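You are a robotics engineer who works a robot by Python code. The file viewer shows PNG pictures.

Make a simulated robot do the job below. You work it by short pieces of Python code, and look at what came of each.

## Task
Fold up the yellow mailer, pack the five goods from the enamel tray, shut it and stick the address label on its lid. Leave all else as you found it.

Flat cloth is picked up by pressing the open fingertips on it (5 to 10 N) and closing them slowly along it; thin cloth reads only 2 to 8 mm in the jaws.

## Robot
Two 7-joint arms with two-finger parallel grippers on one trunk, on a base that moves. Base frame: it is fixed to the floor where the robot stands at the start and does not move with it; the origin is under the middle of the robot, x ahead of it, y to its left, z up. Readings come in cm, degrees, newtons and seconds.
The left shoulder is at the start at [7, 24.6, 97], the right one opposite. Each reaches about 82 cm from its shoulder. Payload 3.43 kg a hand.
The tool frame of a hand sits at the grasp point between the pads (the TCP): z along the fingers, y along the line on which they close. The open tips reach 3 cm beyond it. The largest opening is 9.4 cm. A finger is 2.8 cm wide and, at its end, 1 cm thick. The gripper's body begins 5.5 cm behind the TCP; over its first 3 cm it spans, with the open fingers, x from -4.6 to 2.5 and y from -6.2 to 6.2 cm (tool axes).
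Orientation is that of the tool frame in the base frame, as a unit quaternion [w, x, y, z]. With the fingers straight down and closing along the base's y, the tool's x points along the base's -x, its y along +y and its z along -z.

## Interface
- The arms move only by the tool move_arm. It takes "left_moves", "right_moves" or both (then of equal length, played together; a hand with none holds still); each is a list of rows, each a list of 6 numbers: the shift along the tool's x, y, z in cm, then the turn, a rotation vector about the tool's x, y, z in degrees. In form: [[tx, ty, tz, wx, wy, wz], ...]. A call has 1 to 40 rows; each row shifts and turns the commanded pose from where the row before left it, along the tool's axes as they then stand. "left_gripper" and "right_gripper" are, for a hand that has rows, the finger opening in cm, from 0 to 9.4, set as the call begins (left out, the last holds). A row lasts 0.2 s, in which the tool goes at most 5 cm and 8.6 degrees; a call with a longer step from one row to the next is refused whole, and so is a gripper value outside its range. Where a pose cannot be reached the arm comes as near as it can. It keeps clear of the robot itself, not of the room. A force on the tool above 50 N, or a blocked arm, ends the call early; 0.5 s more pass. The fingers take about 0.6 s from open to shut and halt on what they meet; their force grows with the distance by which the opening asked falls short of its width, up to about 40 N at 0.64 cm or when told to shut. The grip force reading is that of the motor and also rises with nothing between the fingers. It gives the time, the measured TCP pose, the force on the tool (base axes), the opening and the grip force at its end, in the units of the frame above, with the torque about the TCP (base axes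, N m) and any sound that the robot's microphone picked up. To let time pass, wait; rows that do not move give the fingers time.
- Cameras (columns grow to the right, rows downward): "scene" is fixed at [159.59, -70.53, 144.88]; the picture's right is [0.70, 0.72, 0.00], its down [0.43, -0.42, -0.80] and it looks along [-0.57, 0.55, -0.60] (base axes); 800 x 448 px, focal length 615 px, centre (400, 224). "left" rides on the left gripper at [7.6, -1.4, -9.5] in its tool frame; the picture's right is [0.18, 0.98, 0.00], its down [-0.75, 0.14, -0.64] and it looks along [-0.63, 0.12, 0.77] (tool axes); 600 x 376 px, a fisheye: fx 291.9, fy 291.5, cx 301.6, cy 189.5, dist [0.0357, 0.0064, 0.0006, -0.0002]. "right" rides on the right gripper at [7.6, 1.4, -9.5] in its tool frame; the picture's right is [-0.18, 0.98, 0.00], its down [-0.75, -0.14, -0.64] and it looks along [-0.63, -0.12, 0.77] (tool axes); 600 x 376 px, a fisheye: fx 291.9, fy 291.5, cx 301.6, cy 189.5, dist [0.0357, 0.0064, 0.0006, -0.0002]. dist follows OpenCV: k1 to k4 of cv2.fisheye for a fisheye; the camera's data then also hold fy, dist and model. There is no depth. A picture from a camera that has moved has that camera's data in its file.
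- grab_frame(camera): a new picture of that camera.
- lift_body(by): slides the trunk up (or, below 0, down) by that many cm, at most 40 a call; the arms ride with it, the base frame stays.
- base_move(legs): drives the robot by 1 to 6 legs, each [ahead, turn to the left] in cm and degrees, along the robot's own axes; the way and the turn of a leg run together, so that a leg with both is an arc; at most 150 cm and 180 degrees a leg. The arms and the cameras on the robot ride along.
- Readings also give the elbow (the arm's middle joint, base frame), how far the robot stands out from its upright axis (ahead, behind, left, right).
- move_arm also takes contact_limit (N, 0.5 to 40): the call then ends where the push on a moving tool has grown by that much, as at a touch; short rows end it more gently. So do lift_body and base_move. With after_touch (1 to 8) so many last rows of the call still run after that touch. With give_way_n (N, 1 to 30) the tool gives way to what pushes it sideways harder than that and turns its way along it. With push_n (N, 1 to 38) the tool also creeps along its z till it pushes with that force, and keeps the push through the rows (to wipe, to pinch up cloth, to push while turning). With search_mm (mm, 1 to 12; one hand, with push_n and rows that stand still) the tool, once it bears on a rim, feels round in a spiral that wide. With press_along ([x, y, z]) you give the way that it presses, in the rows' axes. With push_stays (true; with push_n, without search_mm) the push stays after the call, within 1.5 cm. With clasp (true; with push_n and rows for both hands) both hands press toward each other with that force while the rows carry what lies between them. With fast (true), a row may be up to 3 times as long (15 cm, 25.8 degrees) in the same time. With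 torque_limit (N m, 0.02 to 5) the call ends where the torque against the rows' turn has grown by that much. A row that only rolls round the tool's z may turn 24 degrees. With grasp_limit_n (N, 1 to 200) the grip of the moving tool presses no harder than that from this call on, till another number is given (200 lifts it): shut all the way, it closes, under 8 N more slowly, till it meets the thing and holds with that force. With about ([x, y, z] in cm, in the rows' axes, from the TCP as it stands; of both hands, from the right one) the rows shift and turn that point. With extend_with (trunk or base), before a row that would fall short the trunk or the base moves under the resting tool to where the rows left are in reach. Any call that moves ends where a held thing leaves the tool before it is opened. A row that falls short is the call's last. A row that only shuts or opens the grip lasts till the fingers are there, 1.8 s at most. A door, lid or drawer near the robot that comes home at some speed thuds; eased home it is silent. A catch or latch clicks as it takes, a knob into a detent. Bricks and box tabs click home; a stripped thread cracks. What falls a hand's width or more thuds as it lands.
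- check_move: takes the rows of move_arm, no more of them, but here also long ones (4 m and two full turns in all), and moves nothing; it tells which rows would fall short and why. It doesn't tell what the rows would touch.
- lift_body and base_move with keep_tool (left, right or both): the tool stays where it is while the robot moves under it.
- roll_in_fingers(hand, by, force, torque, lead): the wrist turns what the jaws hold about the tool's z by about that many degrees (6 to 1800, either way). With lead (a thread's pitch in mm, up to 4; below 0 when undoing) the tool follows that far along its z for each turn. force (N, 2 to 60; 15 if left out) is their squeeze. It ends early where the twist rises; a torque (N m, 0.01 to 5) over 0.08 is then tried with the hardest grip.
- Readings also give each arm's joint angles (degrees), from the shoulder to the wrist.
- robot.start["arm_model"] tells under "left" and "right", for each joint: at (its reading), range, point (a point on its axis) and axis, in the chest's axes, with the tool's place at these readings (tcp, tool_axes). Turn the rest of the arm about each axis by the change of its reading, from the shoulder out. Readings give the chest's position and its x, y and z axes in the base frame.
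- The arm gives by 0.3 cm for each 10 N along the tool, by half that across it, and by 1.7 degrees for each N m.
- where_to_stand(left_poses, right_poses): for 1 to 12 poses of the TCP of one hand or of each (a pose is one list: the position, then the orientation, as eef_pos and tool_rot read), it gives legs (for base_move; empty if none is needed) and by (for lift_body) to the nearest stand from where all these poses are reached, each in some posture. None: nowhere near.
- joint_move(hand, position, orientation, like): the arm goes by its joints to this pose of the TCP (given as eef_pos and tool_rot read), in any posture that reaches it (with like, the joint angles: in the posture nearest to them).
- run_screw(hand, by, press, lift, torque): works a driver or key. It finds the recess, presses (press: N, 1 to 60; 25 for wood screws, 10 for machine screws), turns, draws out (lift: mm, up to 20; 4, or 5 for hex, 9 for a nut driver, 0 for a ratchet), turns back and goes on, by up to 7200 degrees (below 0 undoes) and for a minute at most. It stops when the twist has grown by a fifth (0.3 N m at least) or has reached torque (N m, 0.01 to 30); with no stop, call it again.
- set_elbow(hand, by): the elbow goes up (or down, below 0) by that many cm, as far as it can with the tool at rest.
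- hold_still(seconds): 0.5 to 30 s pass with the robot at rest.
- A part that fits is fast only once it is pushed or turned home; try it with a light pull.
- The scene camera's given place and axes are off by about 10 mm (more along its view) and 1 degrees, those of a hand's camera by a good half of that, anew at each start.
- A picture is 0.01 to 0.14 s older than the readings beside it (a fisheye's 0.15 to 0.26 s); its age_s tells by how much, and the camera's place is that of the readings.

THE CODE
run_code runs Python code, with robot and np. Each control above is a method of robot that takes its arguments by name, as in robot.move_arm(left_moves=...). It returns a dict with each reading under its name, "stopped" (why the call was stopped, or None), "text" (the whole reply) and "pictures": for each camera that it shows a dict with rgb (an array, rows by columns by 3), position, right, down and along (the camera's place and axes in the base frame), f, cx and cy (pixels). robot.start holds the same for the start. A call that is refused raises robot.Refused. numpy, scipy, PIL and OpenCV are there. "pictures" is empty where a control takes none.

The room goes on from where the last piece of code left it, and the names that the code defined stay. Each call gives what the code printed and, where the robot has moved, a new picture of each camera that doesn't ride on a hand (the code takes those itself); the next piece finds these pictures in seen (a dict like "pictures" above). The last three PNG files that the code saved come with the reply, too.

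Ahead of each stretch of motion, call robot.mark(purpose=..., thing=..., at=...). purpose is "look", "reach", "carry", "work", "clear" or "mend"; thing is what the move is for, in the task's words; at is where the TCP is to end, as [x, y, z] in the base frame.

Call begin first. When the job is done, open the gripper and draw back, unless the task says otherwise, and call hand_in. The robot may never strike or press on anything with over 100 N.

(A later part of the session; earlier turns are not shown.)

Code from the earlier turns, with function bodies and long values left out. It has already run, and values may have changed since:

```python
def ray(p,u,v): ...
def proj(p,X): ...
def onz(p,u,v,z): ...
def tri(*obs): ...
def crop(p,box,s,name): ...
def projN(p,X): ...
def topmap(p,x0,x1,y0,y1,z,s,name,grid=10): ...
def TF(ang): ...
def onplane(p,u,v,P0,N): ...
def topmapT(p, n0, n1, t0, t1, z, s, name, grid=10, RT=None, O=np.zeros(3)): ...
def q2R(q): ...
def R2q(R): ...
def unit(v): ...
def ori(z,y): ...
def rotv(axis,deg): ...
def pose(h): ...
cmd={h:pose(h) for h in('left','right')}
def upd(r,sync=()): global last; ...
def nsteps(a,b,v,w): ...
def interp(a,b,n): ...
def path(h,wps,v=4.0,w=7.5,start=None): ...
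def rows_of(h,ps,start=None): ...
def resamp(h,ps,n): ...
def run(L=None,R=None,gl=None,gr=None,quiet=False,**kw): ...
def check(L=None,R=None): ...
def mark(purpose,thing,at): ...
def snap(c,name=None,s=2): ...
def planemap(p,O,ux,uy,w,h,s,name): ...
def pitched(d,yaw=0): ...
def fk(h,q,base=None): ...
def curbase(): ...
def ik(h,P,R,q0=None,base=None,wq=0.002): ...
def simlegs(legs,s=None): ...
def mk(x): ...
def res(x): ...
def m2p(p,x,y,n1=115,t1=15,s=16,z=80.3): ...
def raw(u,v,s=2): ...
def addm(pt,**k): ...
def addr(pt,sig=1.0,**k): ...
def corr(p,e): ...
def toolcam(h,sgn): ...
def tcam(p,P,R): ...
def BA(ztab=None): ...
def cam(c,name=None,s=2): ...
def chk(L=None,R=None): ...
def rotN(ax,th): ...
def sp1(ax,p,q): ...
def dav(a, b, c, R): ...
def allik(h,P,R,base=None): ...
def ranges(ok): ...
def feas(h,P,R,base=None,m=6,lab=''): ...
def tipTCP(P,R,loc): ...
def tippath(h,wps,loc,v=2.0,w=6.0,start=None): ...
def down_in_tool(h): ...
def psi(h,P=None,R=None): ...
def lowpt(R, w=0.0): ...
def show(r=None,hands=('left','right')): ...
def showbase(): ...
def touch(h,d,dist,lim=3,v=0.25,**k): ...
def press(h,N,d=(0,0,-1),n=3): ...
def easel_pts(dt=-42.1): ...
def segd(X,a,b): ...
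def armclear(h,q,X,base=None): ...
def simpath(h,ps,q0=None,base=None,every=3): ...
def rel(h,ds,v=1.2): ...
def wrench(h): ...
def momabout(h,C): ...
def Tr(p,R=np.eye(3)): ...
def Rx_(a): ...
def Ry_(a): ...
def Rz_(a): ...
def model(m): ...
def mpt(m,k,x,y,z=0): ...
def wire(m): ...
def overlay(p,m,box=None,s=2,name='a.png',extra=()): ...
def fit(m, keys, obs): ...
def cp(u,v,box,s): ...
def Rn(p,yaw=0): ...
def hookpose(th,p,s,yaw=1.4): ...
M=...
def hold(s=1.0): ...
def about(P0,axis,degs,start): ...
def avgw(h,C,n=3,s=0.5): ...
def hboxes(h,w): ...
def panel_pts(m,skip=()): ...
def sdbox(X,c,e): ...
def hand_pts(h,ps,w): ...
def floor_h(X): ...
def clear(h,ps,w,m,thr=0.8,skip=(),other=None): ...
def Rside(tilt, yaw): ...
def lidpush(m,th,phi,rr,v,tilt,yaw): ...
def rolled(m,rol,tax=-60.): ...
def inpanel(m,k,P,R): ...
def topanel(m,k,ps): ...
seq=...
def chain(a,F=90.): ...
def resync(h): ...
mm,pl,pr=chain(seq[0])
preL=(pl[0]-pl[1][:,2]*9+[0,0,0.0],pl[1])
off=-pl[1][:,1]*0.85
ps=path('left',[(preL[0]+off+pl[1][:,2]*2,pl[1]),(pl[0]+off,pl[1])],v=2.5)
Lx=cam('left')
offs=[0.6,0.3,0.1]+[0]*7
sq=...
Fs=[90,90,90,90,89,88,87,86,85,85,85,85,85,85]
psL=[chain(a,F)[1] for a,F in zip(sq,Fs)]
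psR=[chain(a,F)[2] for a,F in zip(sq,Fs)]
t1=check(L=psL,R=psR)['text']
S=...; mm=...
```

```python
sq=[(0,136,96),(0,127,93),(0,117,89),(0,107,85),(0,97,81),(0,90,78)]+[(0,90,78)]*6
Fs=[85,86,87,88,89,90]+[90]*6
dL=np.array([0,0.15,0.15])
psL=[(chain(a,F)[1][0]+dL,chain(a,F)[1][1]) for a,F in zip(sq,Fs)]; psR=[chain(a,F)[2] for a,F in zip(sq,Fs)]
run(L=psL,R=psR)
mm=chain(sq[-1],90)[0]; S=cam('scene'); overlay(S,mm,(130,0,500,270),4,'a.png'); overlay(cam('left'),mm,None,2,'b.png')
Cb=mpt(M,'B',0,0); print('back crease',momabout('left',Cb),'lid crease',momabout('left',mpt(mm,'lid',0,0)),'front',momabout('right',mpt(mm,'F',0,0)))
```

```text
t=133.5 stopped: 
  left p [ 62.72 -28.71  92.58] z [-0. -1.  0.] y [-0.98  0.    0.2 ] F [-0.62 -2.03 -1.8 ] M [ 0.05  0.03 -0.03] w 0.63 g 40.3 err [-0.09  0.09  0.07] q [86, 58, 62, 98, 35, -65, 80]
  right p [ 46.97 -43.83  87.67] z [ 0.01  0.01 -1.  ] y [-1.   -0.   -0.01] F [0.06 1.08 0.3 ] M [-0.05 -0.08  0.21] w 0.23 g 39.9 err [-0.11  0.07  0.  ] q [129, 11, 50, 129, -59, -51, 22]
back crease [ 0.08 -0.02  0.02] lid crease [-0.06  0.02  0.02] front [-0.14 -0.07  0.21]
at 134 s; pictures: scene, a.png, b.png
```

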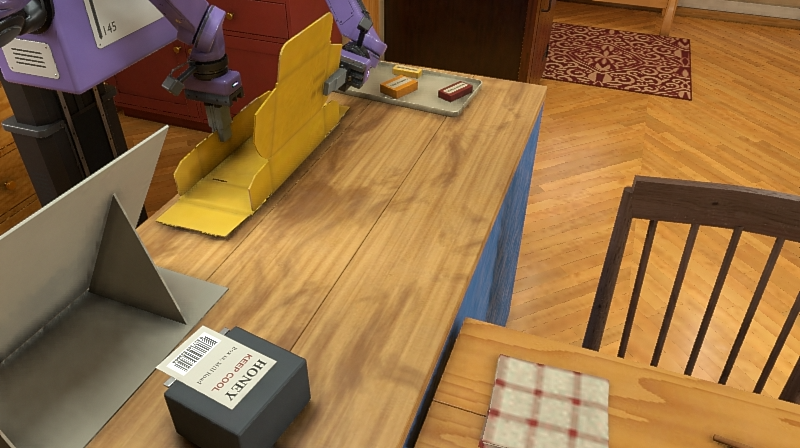

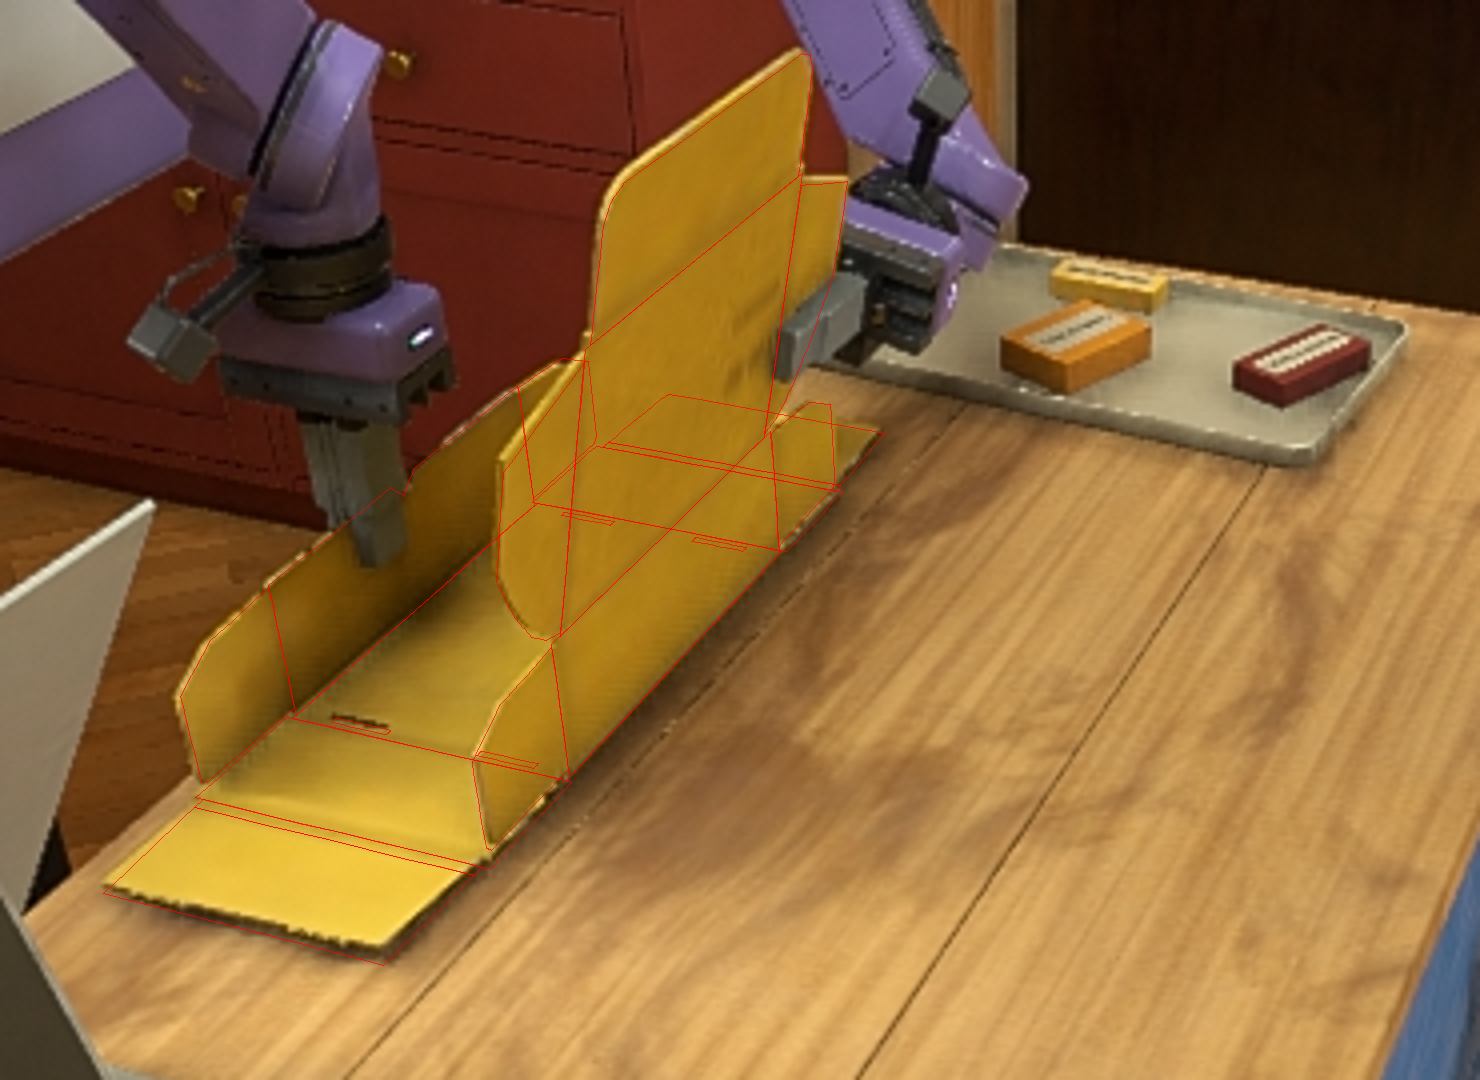

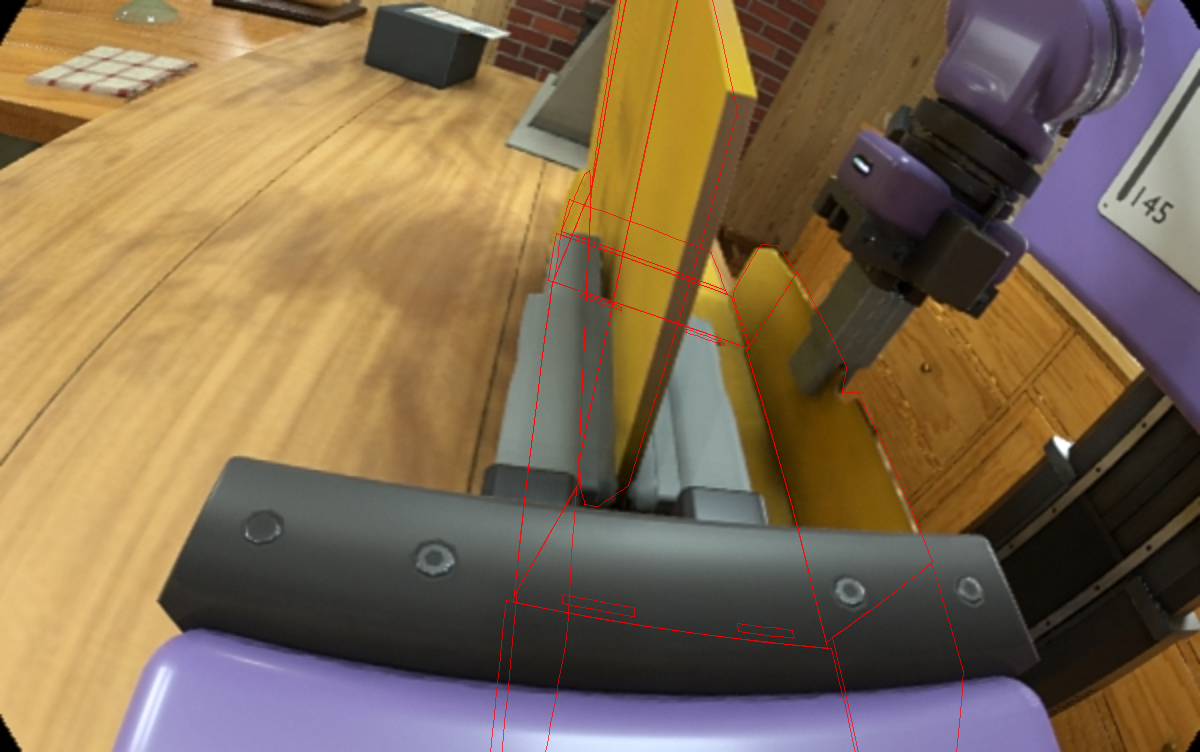

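```python
P,R=cmd['left']; Pr,Rr=cmd['right']
psL=[(P+[0,0,-0.2],R),(P+[0,0,-0.2],R)]+path('left',[(P+[0.3,7.5,0],R)],v=3,start=(P+[0,0,-0.2],R))
psR=[(Pr+[0,0,-0.15],Rr)]+[(Pr+[0,0,-0.3],Rr)]*(len(psL)-1)
mark('clear','lid of the yellow mailer',psL[-1][0])
run(L=psL,R=psR,gl=3.5)
M.update(B=90.,lid=-12.,F=90.)
S=cam('scene'); overlay(S,M,(130,0,500,270),4,'a.png'); Lx=cam('left'); overlay(Lx,M,None,2,'b.png')
```

```text
t=135.1 stopped: 
  left p [ 63.1  -21.2   92.62] z [-0.   -1.   -0.01] y [-0.98  0.    0.2 ] F [ 1.   -0.69  0.1 ] M [ 0.01 -0.02 -0.02] w 3.54 g 0.0 err [-0.01  0.1   0.11] q [86, 64, 61, 93, 34, -78, 88]
  right p [ 46.92 -43.88  87.57] z [ 0.01  0.01 -1.  ] y [-1.    0.   -0.01] F [-0.3  -0.63  6.5 ] M [ 0.03 -0.03  0.09] w 0.23 g 39.7 err [-0.16  0.02  0.2 ] q [129, 10, 50, 129, -59, -51, 22]
at 135 s; pictures: scene, a.png, b.png
```

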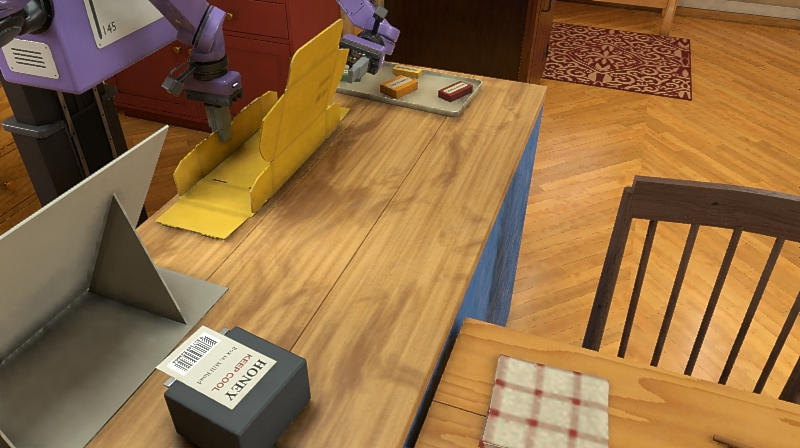

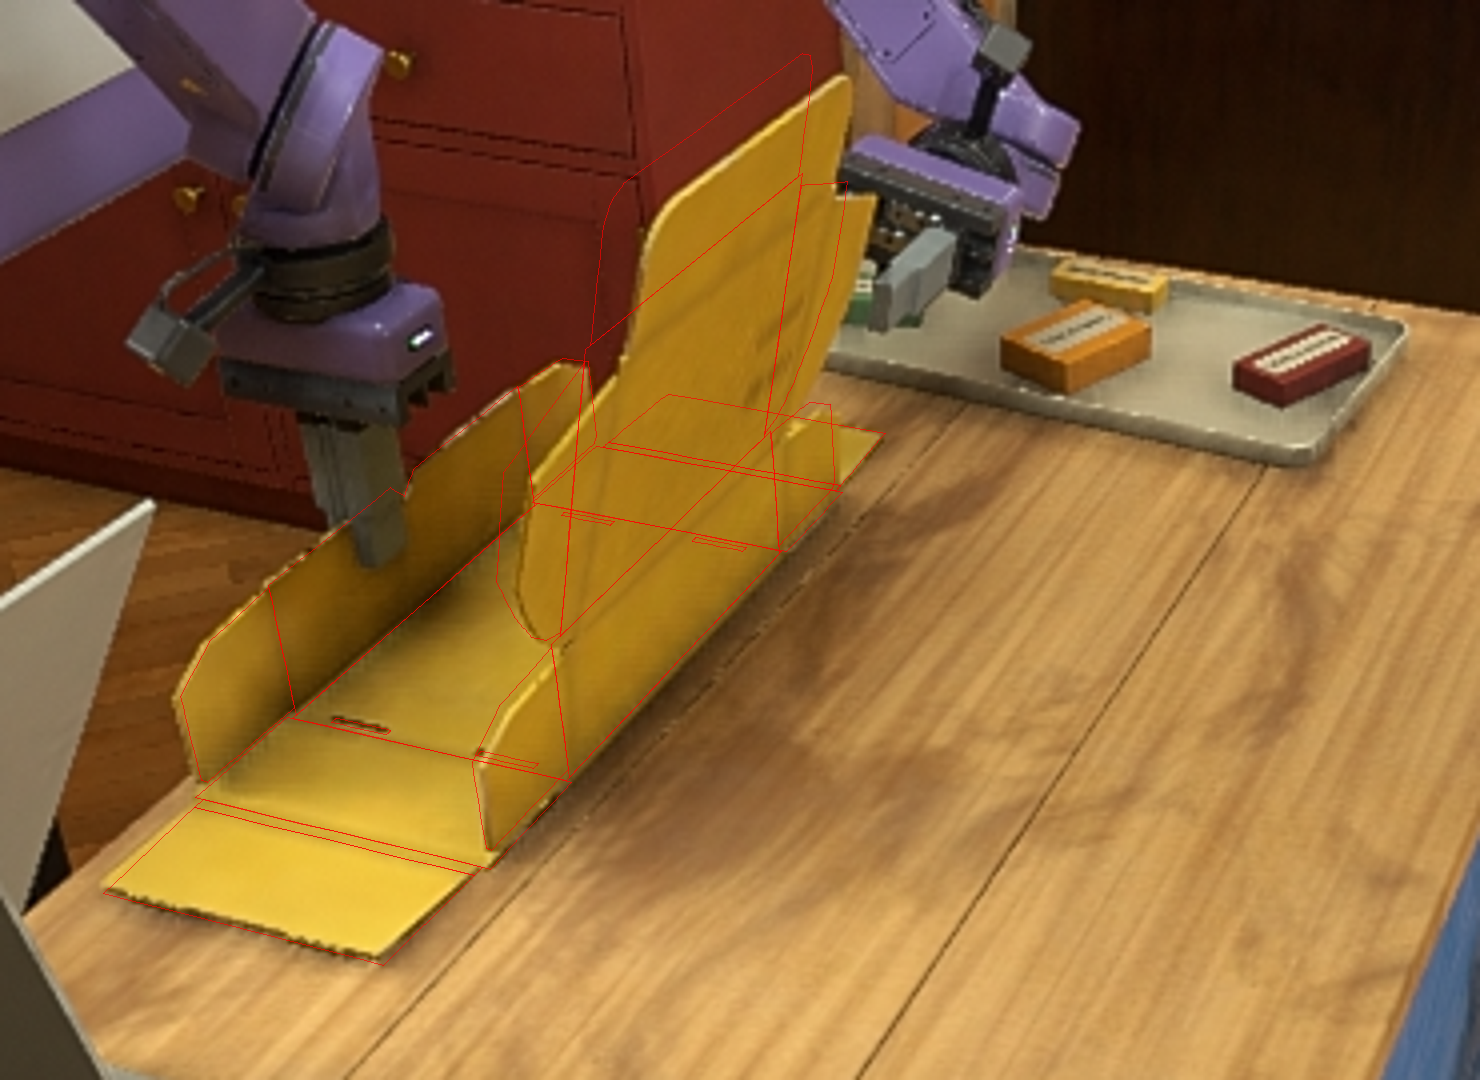

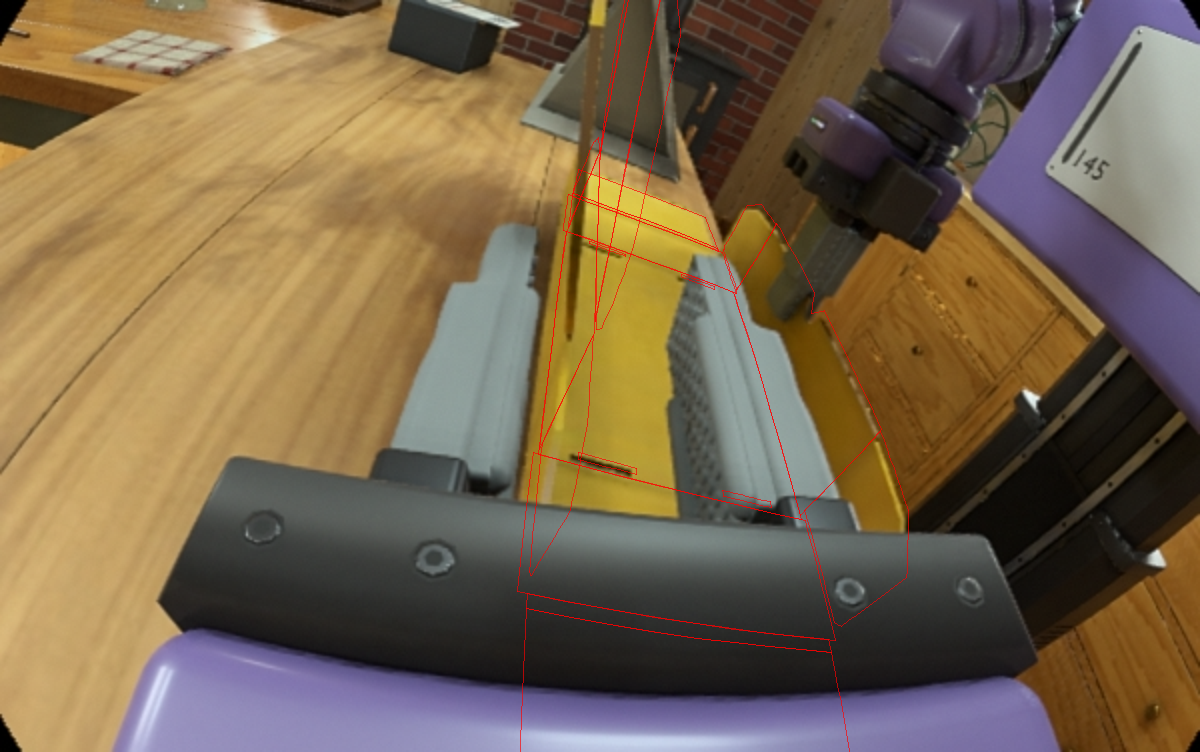

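```python
bx=(130,0,500,270)
M=fit(M,['n','t','yaw','B','lid'],[(S,cp(100,886,bx,4),'iR',6.65,-6.85),(S,cp(381,957,bx,4),'iR',6.65,6.85),(S,cp(883,433,bx,4),'iL',6.65,-6.85),(S,cp(531,481,bx,4),'wR',6.05,11.6),(S,cp(874,196,bx,4),'wL',6.05,-11.6),(S,cp(482,762,bx,4),'eBR',7.05,5.25),(S,cp(175,696,bx,4),'eFR',7.05,-5.25)])
def pushpose(h,m,k,x,y,R,w=0.,loc=(0,0,3),parts=('tip+','tip-','fin+','fin-'),side=-1):
    T=model(m)[k][0]; nrm=T[:3,2]*side; TCP=(T@[x,y,0,1])[:3]-R@np.array(loc,float)
    X=panel_pts(m)[k]; B=hboxes(h,w); d0=0
    for d in np.arange(5,-1,-0.04):
        Xl=(X-(TCP+nrm*d))@R
        if min(sdbox(Xl,*B[b]).min() for b in parts)<0.1: d0=d; break
    return (TCP+nrm*d0,R)
rh=('right',pose('right'),0.23)
def earpath(h,m,k,plan,Rf,other=None):
    out=[]; sg={'eFL':1,'eFR':-1,'eBL':-1,'eBR':1}[k]
    for e,x,hh,a,b in plan:
        mm=dict(m); mm[k]=e; ps=pushpose(h,mm,k,x,sg*hh,Rf(a,b)); out.append(ps)
        alt=dict(mm,B=mm['B']+10)
        print(e,ps[0],clear(h,ps,0,mm,thr=1.2,other=other),'| lean:',clear(h,ps,0,alt,thr=1.0,skip=(k,)) if 'B' in k else '')
    return out
planB=[(0,5.0,3.8,45,0),(15,5.1,3.8,45,3),(30,5.1,3.8,45,6),(45,5.1,3.8,45,10),(60,5,3.8,45,14),(75,5,3.8,45,18),(90,5,3.8,46,22),(105,5,3.8,48,25),(118,5,3.8,50,28),(128,5,3.8,52,30)]
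pB=earpath('left',M,'eBL',planB,Rside,rh)
planF=[(0,5.0,3.8,50,10),(15,5.1,3.8,50,10),(30,5.1,3.8,50,10),(45,5.1,3.8,50,8),(60,5,3.8,50,5),(75,5,3.8,50,0),(90,5,3.8,52,-4),(105,5,3.8,54,-8),(118,5,3.8,56,-12),(126,5,3.8,58,-14)]
pF=earpath('left',dict(M,eBL=78),'eFL',planF,Rside,rh)
```

```text
{'n': 54.15, 't': -40.78, 'yaw': -0.22, 'B': 83.11, 'lid': -8.59} res [-0.1  0.7 -0.7  1.   0.2 -0.5  0.6  0.1  0.  -1.8 -0.4  0.3  0.5 -1. ]
0 [ 63.33 -22.7   85.92] tip+|eBL:-0.0 fin+|eBL:0.2 fin-|eBL:0.9 tip-|eBL:1.0 | lean: 
15 [ 61.86 -22.4   86.09] tip+|eBL:-0.0 fin+|eBL:0.5 tip-|eBL:0.9 | lean: 
30 [ 60.42 -22.54  86.25] tip+|eBL:-0.0 fin+|eBL:0.8 tip-|eBL:0.8 | lean: 
45 [ 59.04 -23.01  86.39] tip+|eBL:-0.0 tip-|eBL:0.7 | lean: 
60 [ 57.8  -23.99  86.53] tip+|eBL:-0.0 tip-|eBL:0.5 | lean: 
75 [ 56.82 -25.06  86.63] tip+|eBL:-0.0 tip-|eBL:0.4 | lean: 
90 [ 56.14 -26.54  86.73] tip+|eBL:-0.0 tip-|eBL:0.3 | lean: 
105 [ 55.93 -28.11  86.82] tip+|eBL:-0.0 tip-|eBL:0.0 | lean: 
118 [ 56.03 -29.38  86.87] tip-|eBL:-0.0 tip+|eBL:0.1 | lean: body|wL:0.8
128 [ 56.25 -30.27  86.9 ] tip-|eBL:-0.0 tip+|eBL:0.1 | lean: body|wL:0.7
0 [ 45.37 -22.85  86.3 ] tip-|eFL:-0.0 fin-|eFL:0.5 tip+|eFL:0.9 | lean: 
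15 [ 46.66 -22.58  86.3 ] tip-|eFL:-0.0 tip+|eFL:0.8 fin-|eFL:1.0 | lean: 
30 [ 47.92 -22.71  86.3 ] tip-|eFL:-0.0 tip+|eFL:0.7 | lean: 
45 [ 49.33 -23.26  86.3 ] tip-|eFL:-0.0 tip+|eFL:0.4 | lean: 
60 [ 50.44 -24.14  86.3 ] tip-|eFL:-0.0 tip+|eFL:0.3 | lean: 
75 [ 51.48 -25.35  86.3 ] tip-|eFL:-0.0 tip+|eFL:0.2 | lean: 
90 [ 52.1  -26.81  86.36] tip-|eFL:-0.0 tip+|eFL:0.0 | lean: 
105 [ 52.35 -28.17  86.43] tip+|eFL:-0.0 tip-|eFL:0.1 | lean: 
118 [ 52.38 -29.25  86.49] tip+|eFL:-0.0 tip-|eFL:0.2 fin-|eBL:0.9 | lean: 
126 [ 52.33 -29.88  86.54] tip+|eFL:-0.0 tip-|eFL:0.3 fin-|eBL:1.0 | lean:
at 135 s; pictures: none, as the robot has not moved
```

```python
def dense(h,ps,v=3.0,w=8.0,start=None): return path(h,[(p,R) for p,R in ps],v=v,w=w,start=start)
p0=pB[0]
app=dense('left',[(np.array([65,-19.5,90.]),Rside(25,0)),(p0[0]+[2.2,1.5,0.8],p0[1]),(p0[0]+[1.2,0,0],p0[1])])
sw=dense('left',pB+[pB[-1]],start=app[-1])
out=dense('left',[pB[-3],(pB[-4][0]+[-0.5,1.5,0],pB[-4][1]),(np.array([53.5,-21,87.]),Rside(48,8))],start=sw[-1])
t1=chk(L=app+sw+out); print(t1,len(app+sw+out))
for p in app: print(clear('left',p,0.5,M,thr=0.8),end=';')
if 'every' in t1:
    mark('work','rear left ear of the yellow mailer',pB[-1][0])
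    run(L=app+sw,gl=0); M['eBL']=128.
    overlay(cam('left'),M,None,2,'a.png')
    run(L=out); M['eBL']=80.
    Lx=cam('left'); overlay(Lx,M,None,2,'b.png'); Rx=cam('right'); overlay(Rx,M,None,2,'c.png')
```

```text
every row is in reach 24
tip-|wL:0.6;;;;;;;fin+|eBL:0.5;t=139.2 stopped: 
  left p [ 56.15 -30.35  86.94] z [ 0.31 -0.53 -0.79] y [-0.87 -0.5  -0.01] F [-0.51  0.57  0.4 ] M [ 0.01 -0.03 -0.04] w 0.01 g 28.3 err [-0.1  -0.08  0.04] q [137, 26, 17, 134, -29, 12, 133]
  right p [ 46.95 -43.92  87.45] z [ 0. -0. -1.] y [-1.    0.01 -0.  ] F [-1.73 -2.5   5.6 ] M [ 0.22  0.09 -0.13] w 0.23 g 39.7 err [-0.13 -0.02  0.08] q [129, 11, 50, 129, -58, -52, 23]
t=140.8 stopped: 
  left p [ 53.38 -20.9   86.96] z [ 0.1  -0.66 -0.74] y [-0.99 -0.14 -0.01] F [-0.34 -0.72 -0.9 ] M [ 0.02 -0.03  0.03] w 0.01 g 28.2 err [-0.12  0.1  -0.04] q [142, 70, 11, 129, -39, -35, 119]
  right p [ 46.93 -43.68  87.57] z [ 0.  0. -1.] y [-1.    0.01 -0.  ] F [-1.58 -1.47  8.2 ] M [0.32 0.08 0.  ] w 0.23 g 40.0 err [-0.15  0.22  0.2 ] q [129, 11, 50, 129, -58, -53, 22]
at 141 s; pictures: scene, a.png, b.png, c.png
```

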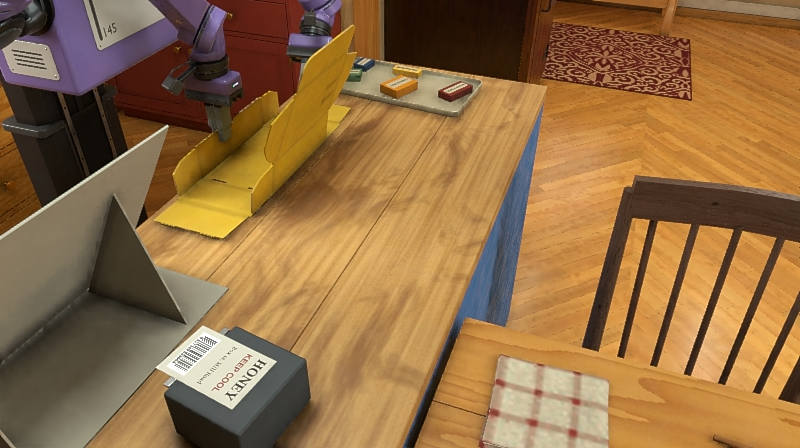

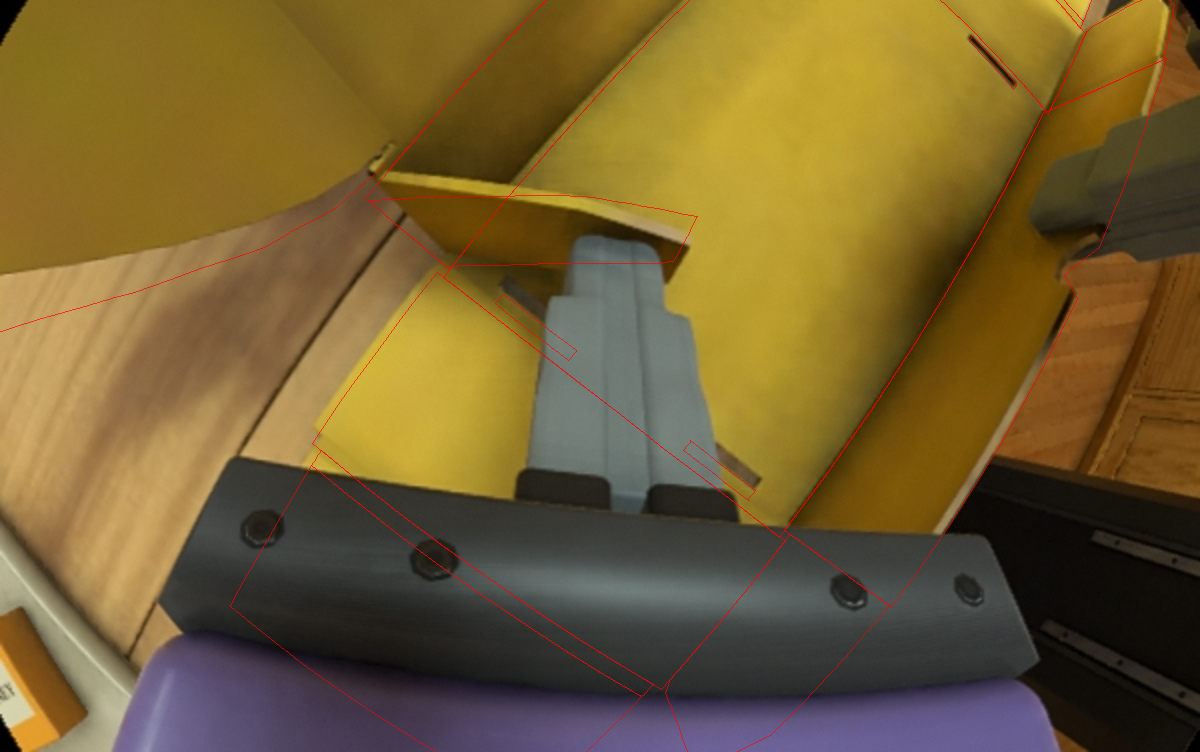

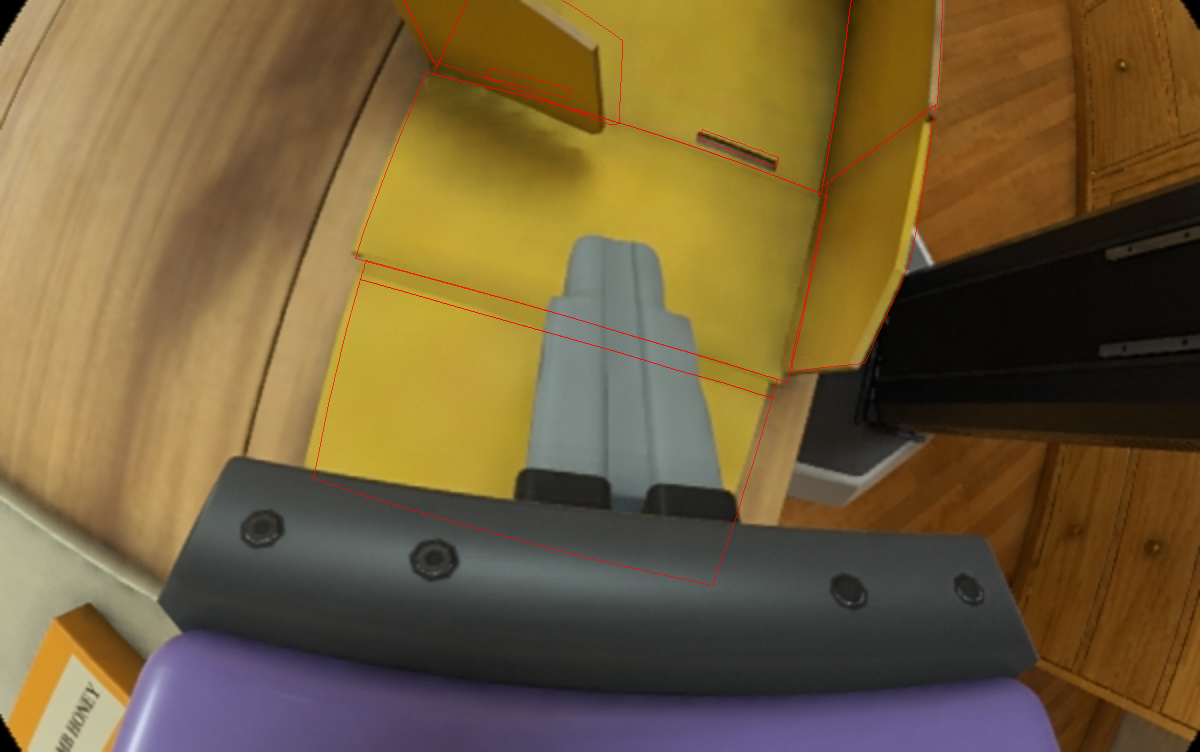

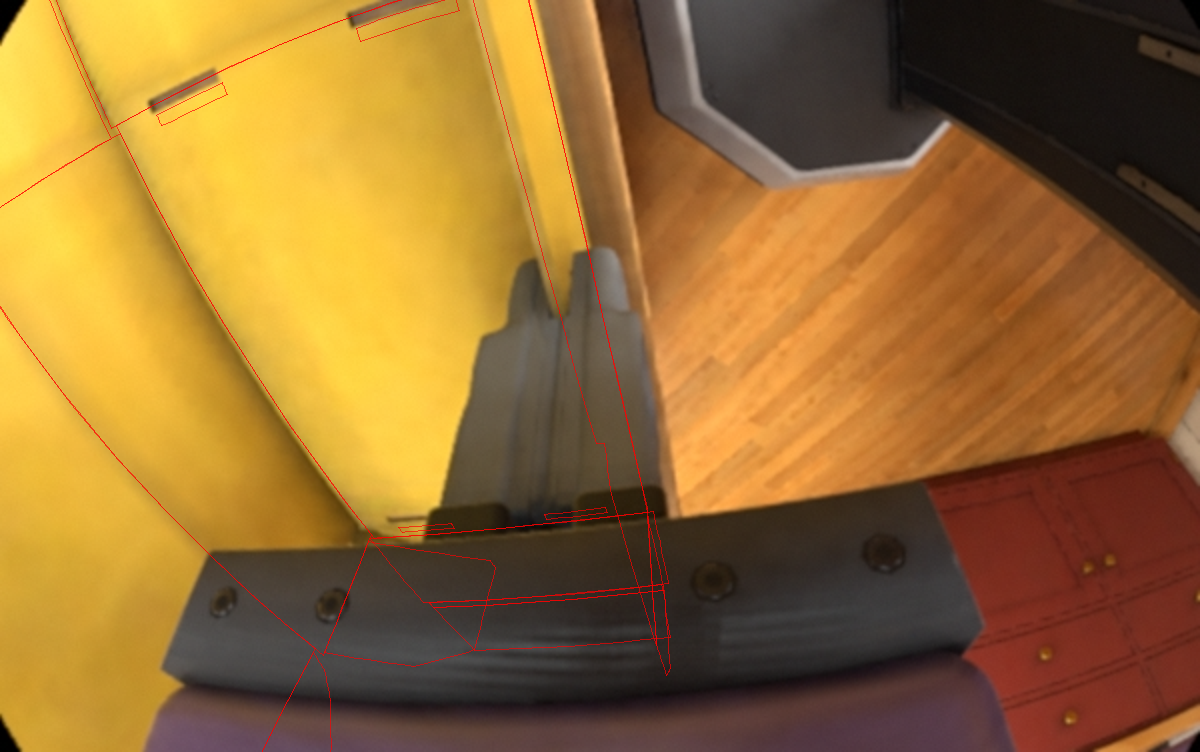

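```python
S=cam('scene')
M=fit(M,['eBL','B'],[(Lx,raw(597,44),'eBL',7.05,-5.25),(Lx,raw(604,124),'eBL',7.05,-.85)])
overlay(S,M,(130,0,500,270),4,'a.png')
planF=[(0,5.0,3.8,52,-5),(15,5.1,3.8,52,-5),(30,5.1,3.8,52,-5),(45,5.1,3.8,52,-5),(60,5,3.8,52,-5),(75,5,3.8,52,-6),(90,5,3.8,52,-8),(105,5,3.8,54,-10),(118,5,3.8,56,-13),(128,5,3.8,58,-15)]
pF=earpath('left',M,'eFL',planF,Rside,rh); p0=pF[0]
app=dense('left',[(np.array([49,-17.8,86.8]),Rside(50,0)),(np.array([44.5,-18,86.5]),p0[1]),(p0[0]+[-1.3,1.5,0],p0[1]),(p0[0]+[-0.8,0,0],p0[1])])
sw=dense('left',pF+[pF[-1]],start=app[-1])
out=dense('left',[pF[-3],(pF[-4][0]+[0.5,1.5,0],pF[-4][1]),(np.array([53.8,-19,88.]),Rside(48,0))],start=sw[-1])
for p in app: print(clear('left',p,0.,M,thr=0.8),end=';')
print(chk(L=app+sw+out)); simpath('left',app+sw+out);
```

```text
{'eBL': 75.55, 'B': 79.06} res [-0.4 -1.3  2.1  2.5]
0 [ 45.78 -22.91  86.36] tip-|eFL:-0.0 fin-|eFL:0.3 fin+|eFL:0.8 tip+|eFL:1.0 | lean: 
15 [ 47.19 -22.65  86.36] tip-|eFL:-0.0 fin-|eFL:0.6 tip+|eFL:0.9 | lean: 
30 [ 48.52 -22.83  86.36] tip-|eFL:-0.0 tip+|eFL:0.7 fin-|eFL:1.0 | lean: 
45 [ 49.67 -23.25  86.36] tip-|eFL:-0.0 tip+|eFL:0.7 | lean: 
60 [ 50.81 -24.29  86.36] tip-|eFL:-0.0 tip+|eFL:0.3 | lean: 
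75 [ 51.64 -25.33  86.36] tip-|eFL:-0.0 tip+|eFL:0.2 | lean: 
90 [ 52.22 -26.79  86.36] tip-|eFL:-0.0 tip+|eFL:0.1 | lean: 
105 [ 52.41 -28.17  86.43] tip+|eFL:-0.0 tip-|eFL:0.0 | lean: 
118 [ 52.41 -29.25  86.49] tip+|eFL:-0.0 tip-|eFL:0.2 | lean: 
128 [ 52.29 -30.06  86.54] tip+|eFL:-0.0 tip-|eFL:0.3 | lean: 
;;;;;;fin-|eFL:0.4;every row is in reach
left 0 [ 51.25 -19.4   86.9 ] e0.00 [152.  73.   1. 131. -39. -41. 116.] elb [ 28.  11. 119.] easel 55.8
left 3 [ 44.5 -18.   86.5] e0.00 [170.  64. -23. 139. -33. -39. 101.] elb [ 26.  10. 124.] easel 57.1
left 6 [ 44.98 -22.91  86.36] e0.00 [151.  60.  -2. 141. -39. -30. 109.] elb [ 31.   9. 124.] easel 52.2
left 9 [ 48.52 -22.83  86.36] e0.00 [143.  60.   8. 135. -34. -33. 109.] elb [ 33.   9. 123.] easel 51.8
left 12 [ 51.64 -25.33  86.36] e0.00 [133.  54.  20. 129. -30. -33. 109.] elb [ 37.   7. 123.] easel 48.9
left 15 [ 52.41 -29.25  86.49] e0.00 [128.  42.  28. 126. -28. -33. 111.] elb [ 41.   2. 124.] easel 43.8
left 18 [ 52.41 -28.17  86.43] e0.00 [128.  46.  27. 126. -28. -32. 110.] elb [ 40.   4. 124.] easel 45.4
left 21 [ 53.44 -21.1   87.45] e0.00 [138.  63.  16. 125. -27. -42. 107.] elb [ 33.   9. 121.] easel 53.7
left 22 [ 53.8 -19.   88. ] e0.00 [143.  68.  11. 124. -26. -45. 107.] elb [ 31.  10. 120.] easel 56.1
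min easel clearance 42.6
at 141 s; pictures: scene, a.png
```

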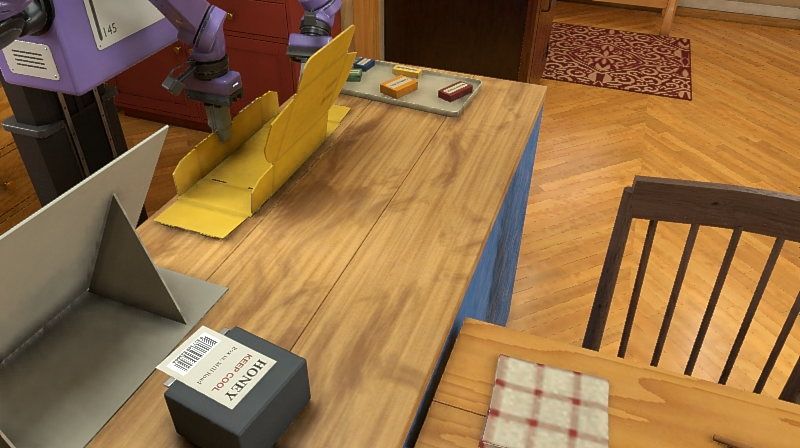

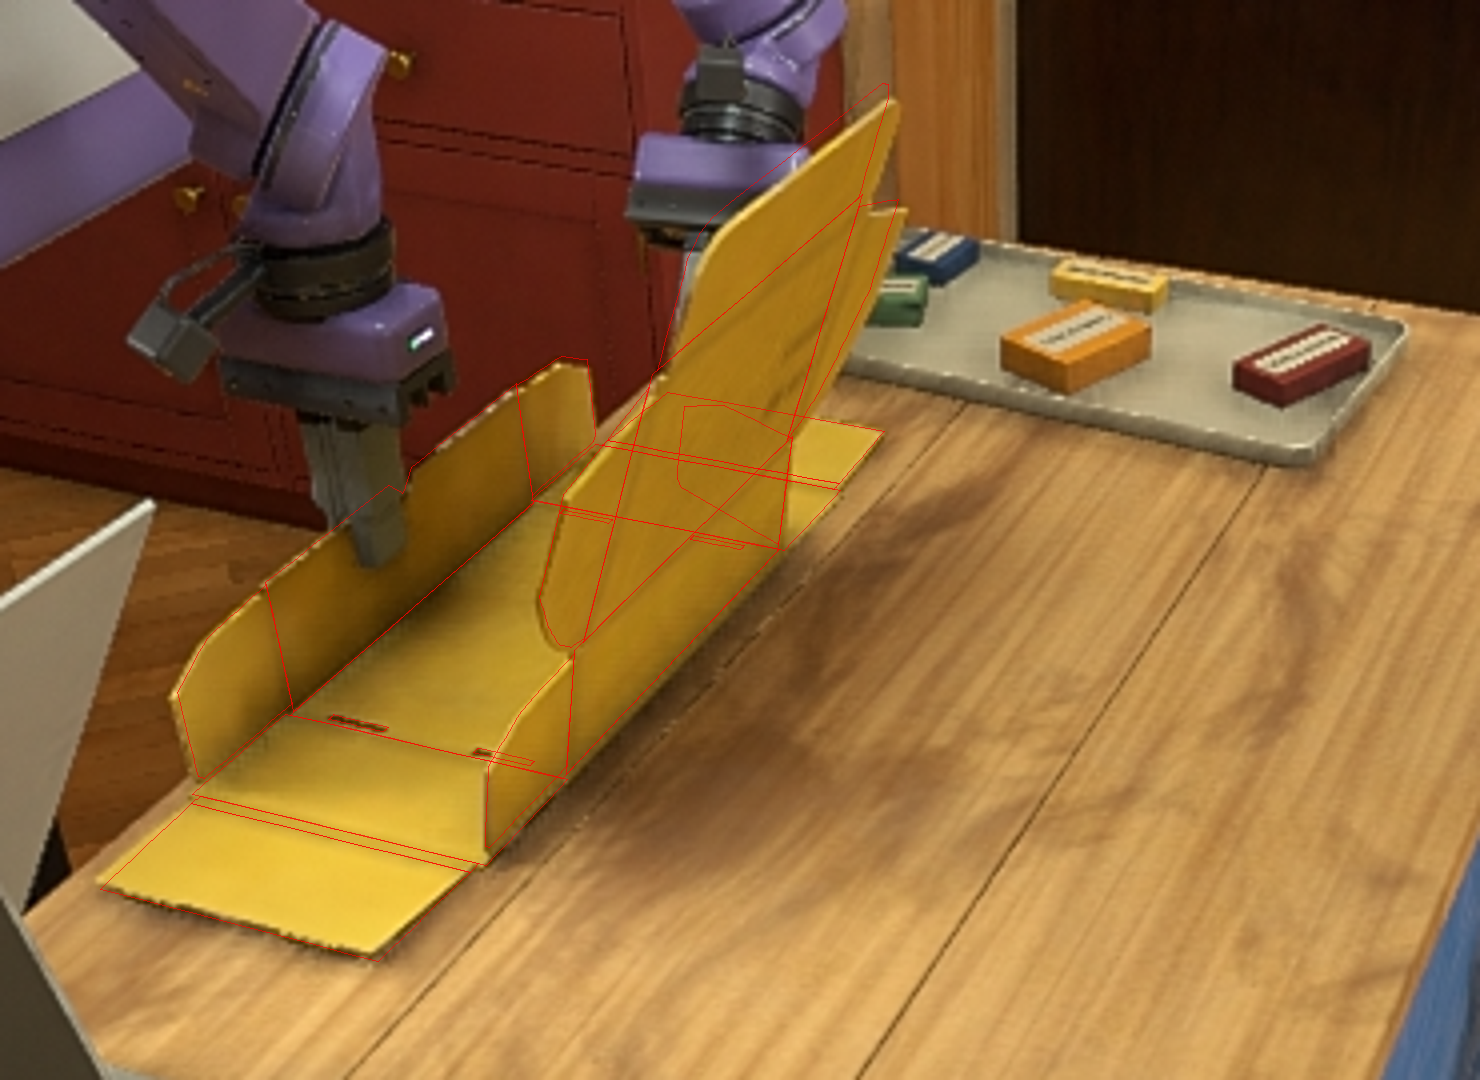

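```python
import inspect
show(hands='LR') if False else None
print(M)
print(len(app),len(sw),len(out))
print(cmd)
```

```text
{'n': 54.15166212499984, 't': -40.78417667214207, 'z': 80.2, 'yaw': -0.21801675182494215, 'pit': 0.0, 'rol': 0.0, 'F': 90.0, 'B': 79.06079905092722, 'lid': -8.592382013458687, 'tuck': 0.0, 'wL': 0.0, 'wR': 0.0, 'eFL': 0.0, 'eFR': 0.0, 'eBL': 75.5473325477536, 'eBR': 0.0, 'sL': 0.0, 'sR': 0.0, 'pL': 0.0, 'pR': 0.0, 'iL': 0.0, 'iR': 0.0}
7 11 5
{'left': (array([ 53.5, -21. ,  87. ]), array([[ 0.1 , -0.99,  0.09],
       [-0.74, -0.14, -0.66],
       [ 0.67,  0.  , -0.74]])), 'right': (array([ 47.08, -43.9 ,  87.37]), array([[ 0., -1.,  0.],
       [-1.,  0.,  0.],
       [ 0.,  0., -1.]]))}
at 141 s; pictures: none, as the robot has not moved
```

```python
for p,R in app+sw+out: print(p, R[:,2])
mark('work','front-left ear of the mailer',sw[-1][0])
r=run(L=app+sw)
pl=cam('left','a.png')
```

```text
[ 51.25 -19.4   86.9 ] [ 0.05 -0.65 -0.75]
[ 49.  -17.8  86.8] [ 0.   -0.64 -0.77]
[ 46.75 -17.9   86.65] [-0.03 -0.63 -0.78]
[ 44.5 -18.   86.5] [-0.05 -0.61 -0.79]
[ 44.49 -19.71  86.43] [-0.05 -0.61 -0.79]
[ 44.48 -21.41  86.36] [-0.05 -0.61 -0.79]
[ 44.98 -22.91  86.36] [-0.05 -0.61 -0.79]
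[ 45.78 -22.91  86.36] [-0.05 -0.61 -0.79]
[ 47.19 -22.65  86.36] [-0.05 -0.61 -0.79]
[ 48.52 -22.83  86.36] [-0.05 -0.61 -0.79]
[ 49.67 -23.25  86.36] [-0.05 -0.61 -0.79]
[ 50.81 -24.29  86.36] [-0.05 -0.61 -0.79]
[ 51.64 -25.33  86.36] [-0.06 -0.61 -0.79]
[ 52.22 -26.79  86.36] [-0.09 -0.61 -0.79]
[ 52.41 -28.17  86.43] [-0.1  -0.58 -0.81]
[ 52.41 -29.25  86.49] [-0.13 -0.54 -0.83]
[ 52.29 -30.06  86.54] [-0.14 -0.51 -0.85]
[ 52.29 -30.06  86.54] [-0.14 -0.51 -0.85]
[ 52.41 -28.17  86.43] [-0.1  -0.58 -0.81]
[ 52.72 -25.29  86.36] [-0.09 -0.61 -0.79]
[ 53.08 -23.19  86.91] [-0.06 -0.63 -0.77]
[ 53.44 -21.1   87.45] [-0.03 -0.65 -0.76]
[ 53.8 -19.   88. ] [-0.   -0.67 -0.74]
t=144.7 stopped: 
  left p [ 52.24 -29.93  86.54] z [-0.13 -0.51 -0.85] y [-0.97  0.26 -0.  ] F [-0.7  1.1 -0.2] M [ 0.02  0.01 -0.03] w 0.01 g 27.8 err [-0.06  0.13 -0.  ] q [130, 36, 26, 126, -23, -30, 106]
  right p [ 46.97 -43.7   87.57] z [ 0.  0. -1.] y [-1.    0.01 -0.  ] F [ 0.75 -1.23  6.5 ] M [-0.25  0.03 -0.19] w 0.23 g 39.9 err [-0.11  0.2   0.2 ] q [129, 11, 50, 129, -59, -52, 23]
at 145 s; pictures: scene, a.png
```

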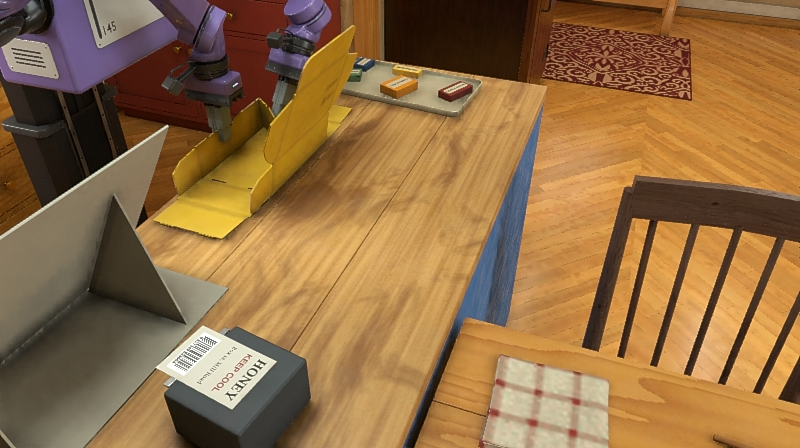

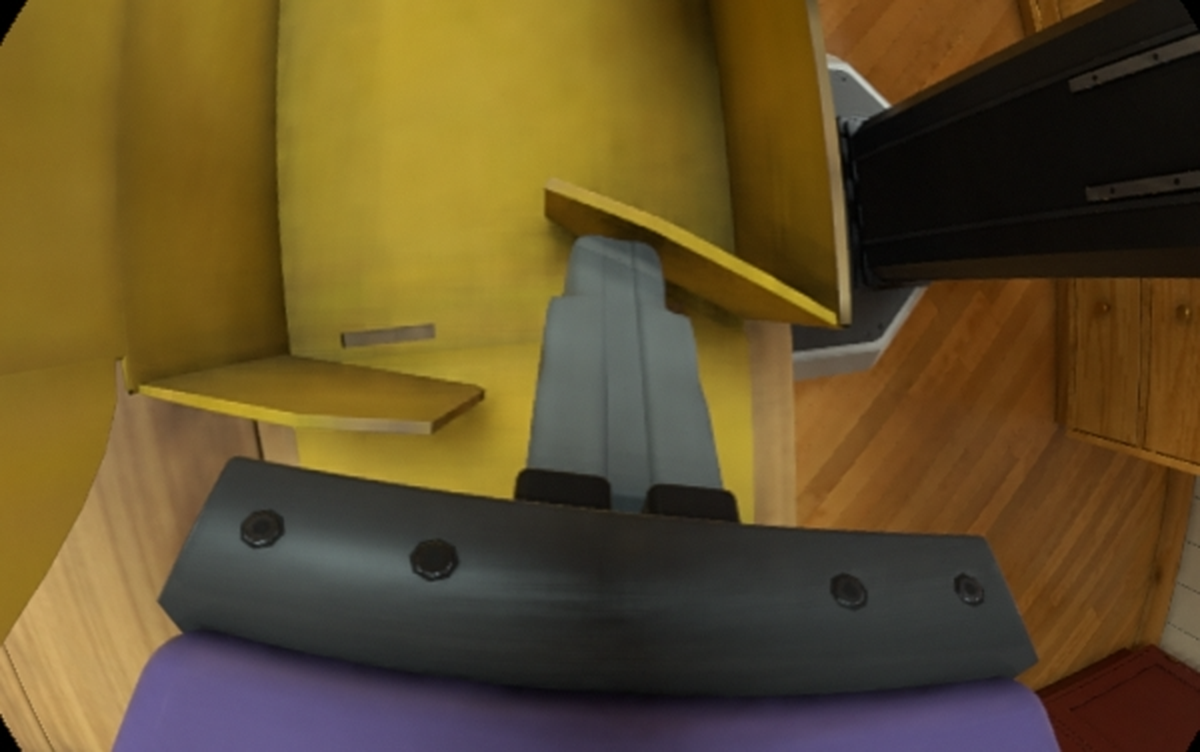

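```python
mark('clear','front-left ear of the mailer',out[-1][0])
r=run(L=out)
pl=cam('left','a.png'); ps_=cam('scene','b.png')
M['eFL']=75.
overlay(pl,M,None,2,'a.png'); overlay(ps_,M,(130,0,500,270),4,'b.png')
pr=cam('right','c.png')
```

```text
t=146.2 stopped: 
  left p [ 53.76 -19.05  88.11] z [-0.   -0.67 -0.74] y [-1.  0. -0.] F [-0.53 -0.42 -0.3 ] M [-0.03  0.04  0.  ] w 0.01 g 28.6 err [-0.04 -0.05  0.11] q [146, 64, 7, 125, -20, -43, 101]
  right p [ 46.93 -43.72  87.57] z [ 0.01  0.   -1.  ] y [-1.    0.01 -0.01] F [-1.68 -0.76  6.8 ] M [-0.19  0.04 -0.06] w 0.23 g 40.3 err [-0.15  0.18  0.2 ] q [129, 11, 50, 129, -58, -52, 22]
at 146 s; pictures: scene, a.png, b.png, c.png
```

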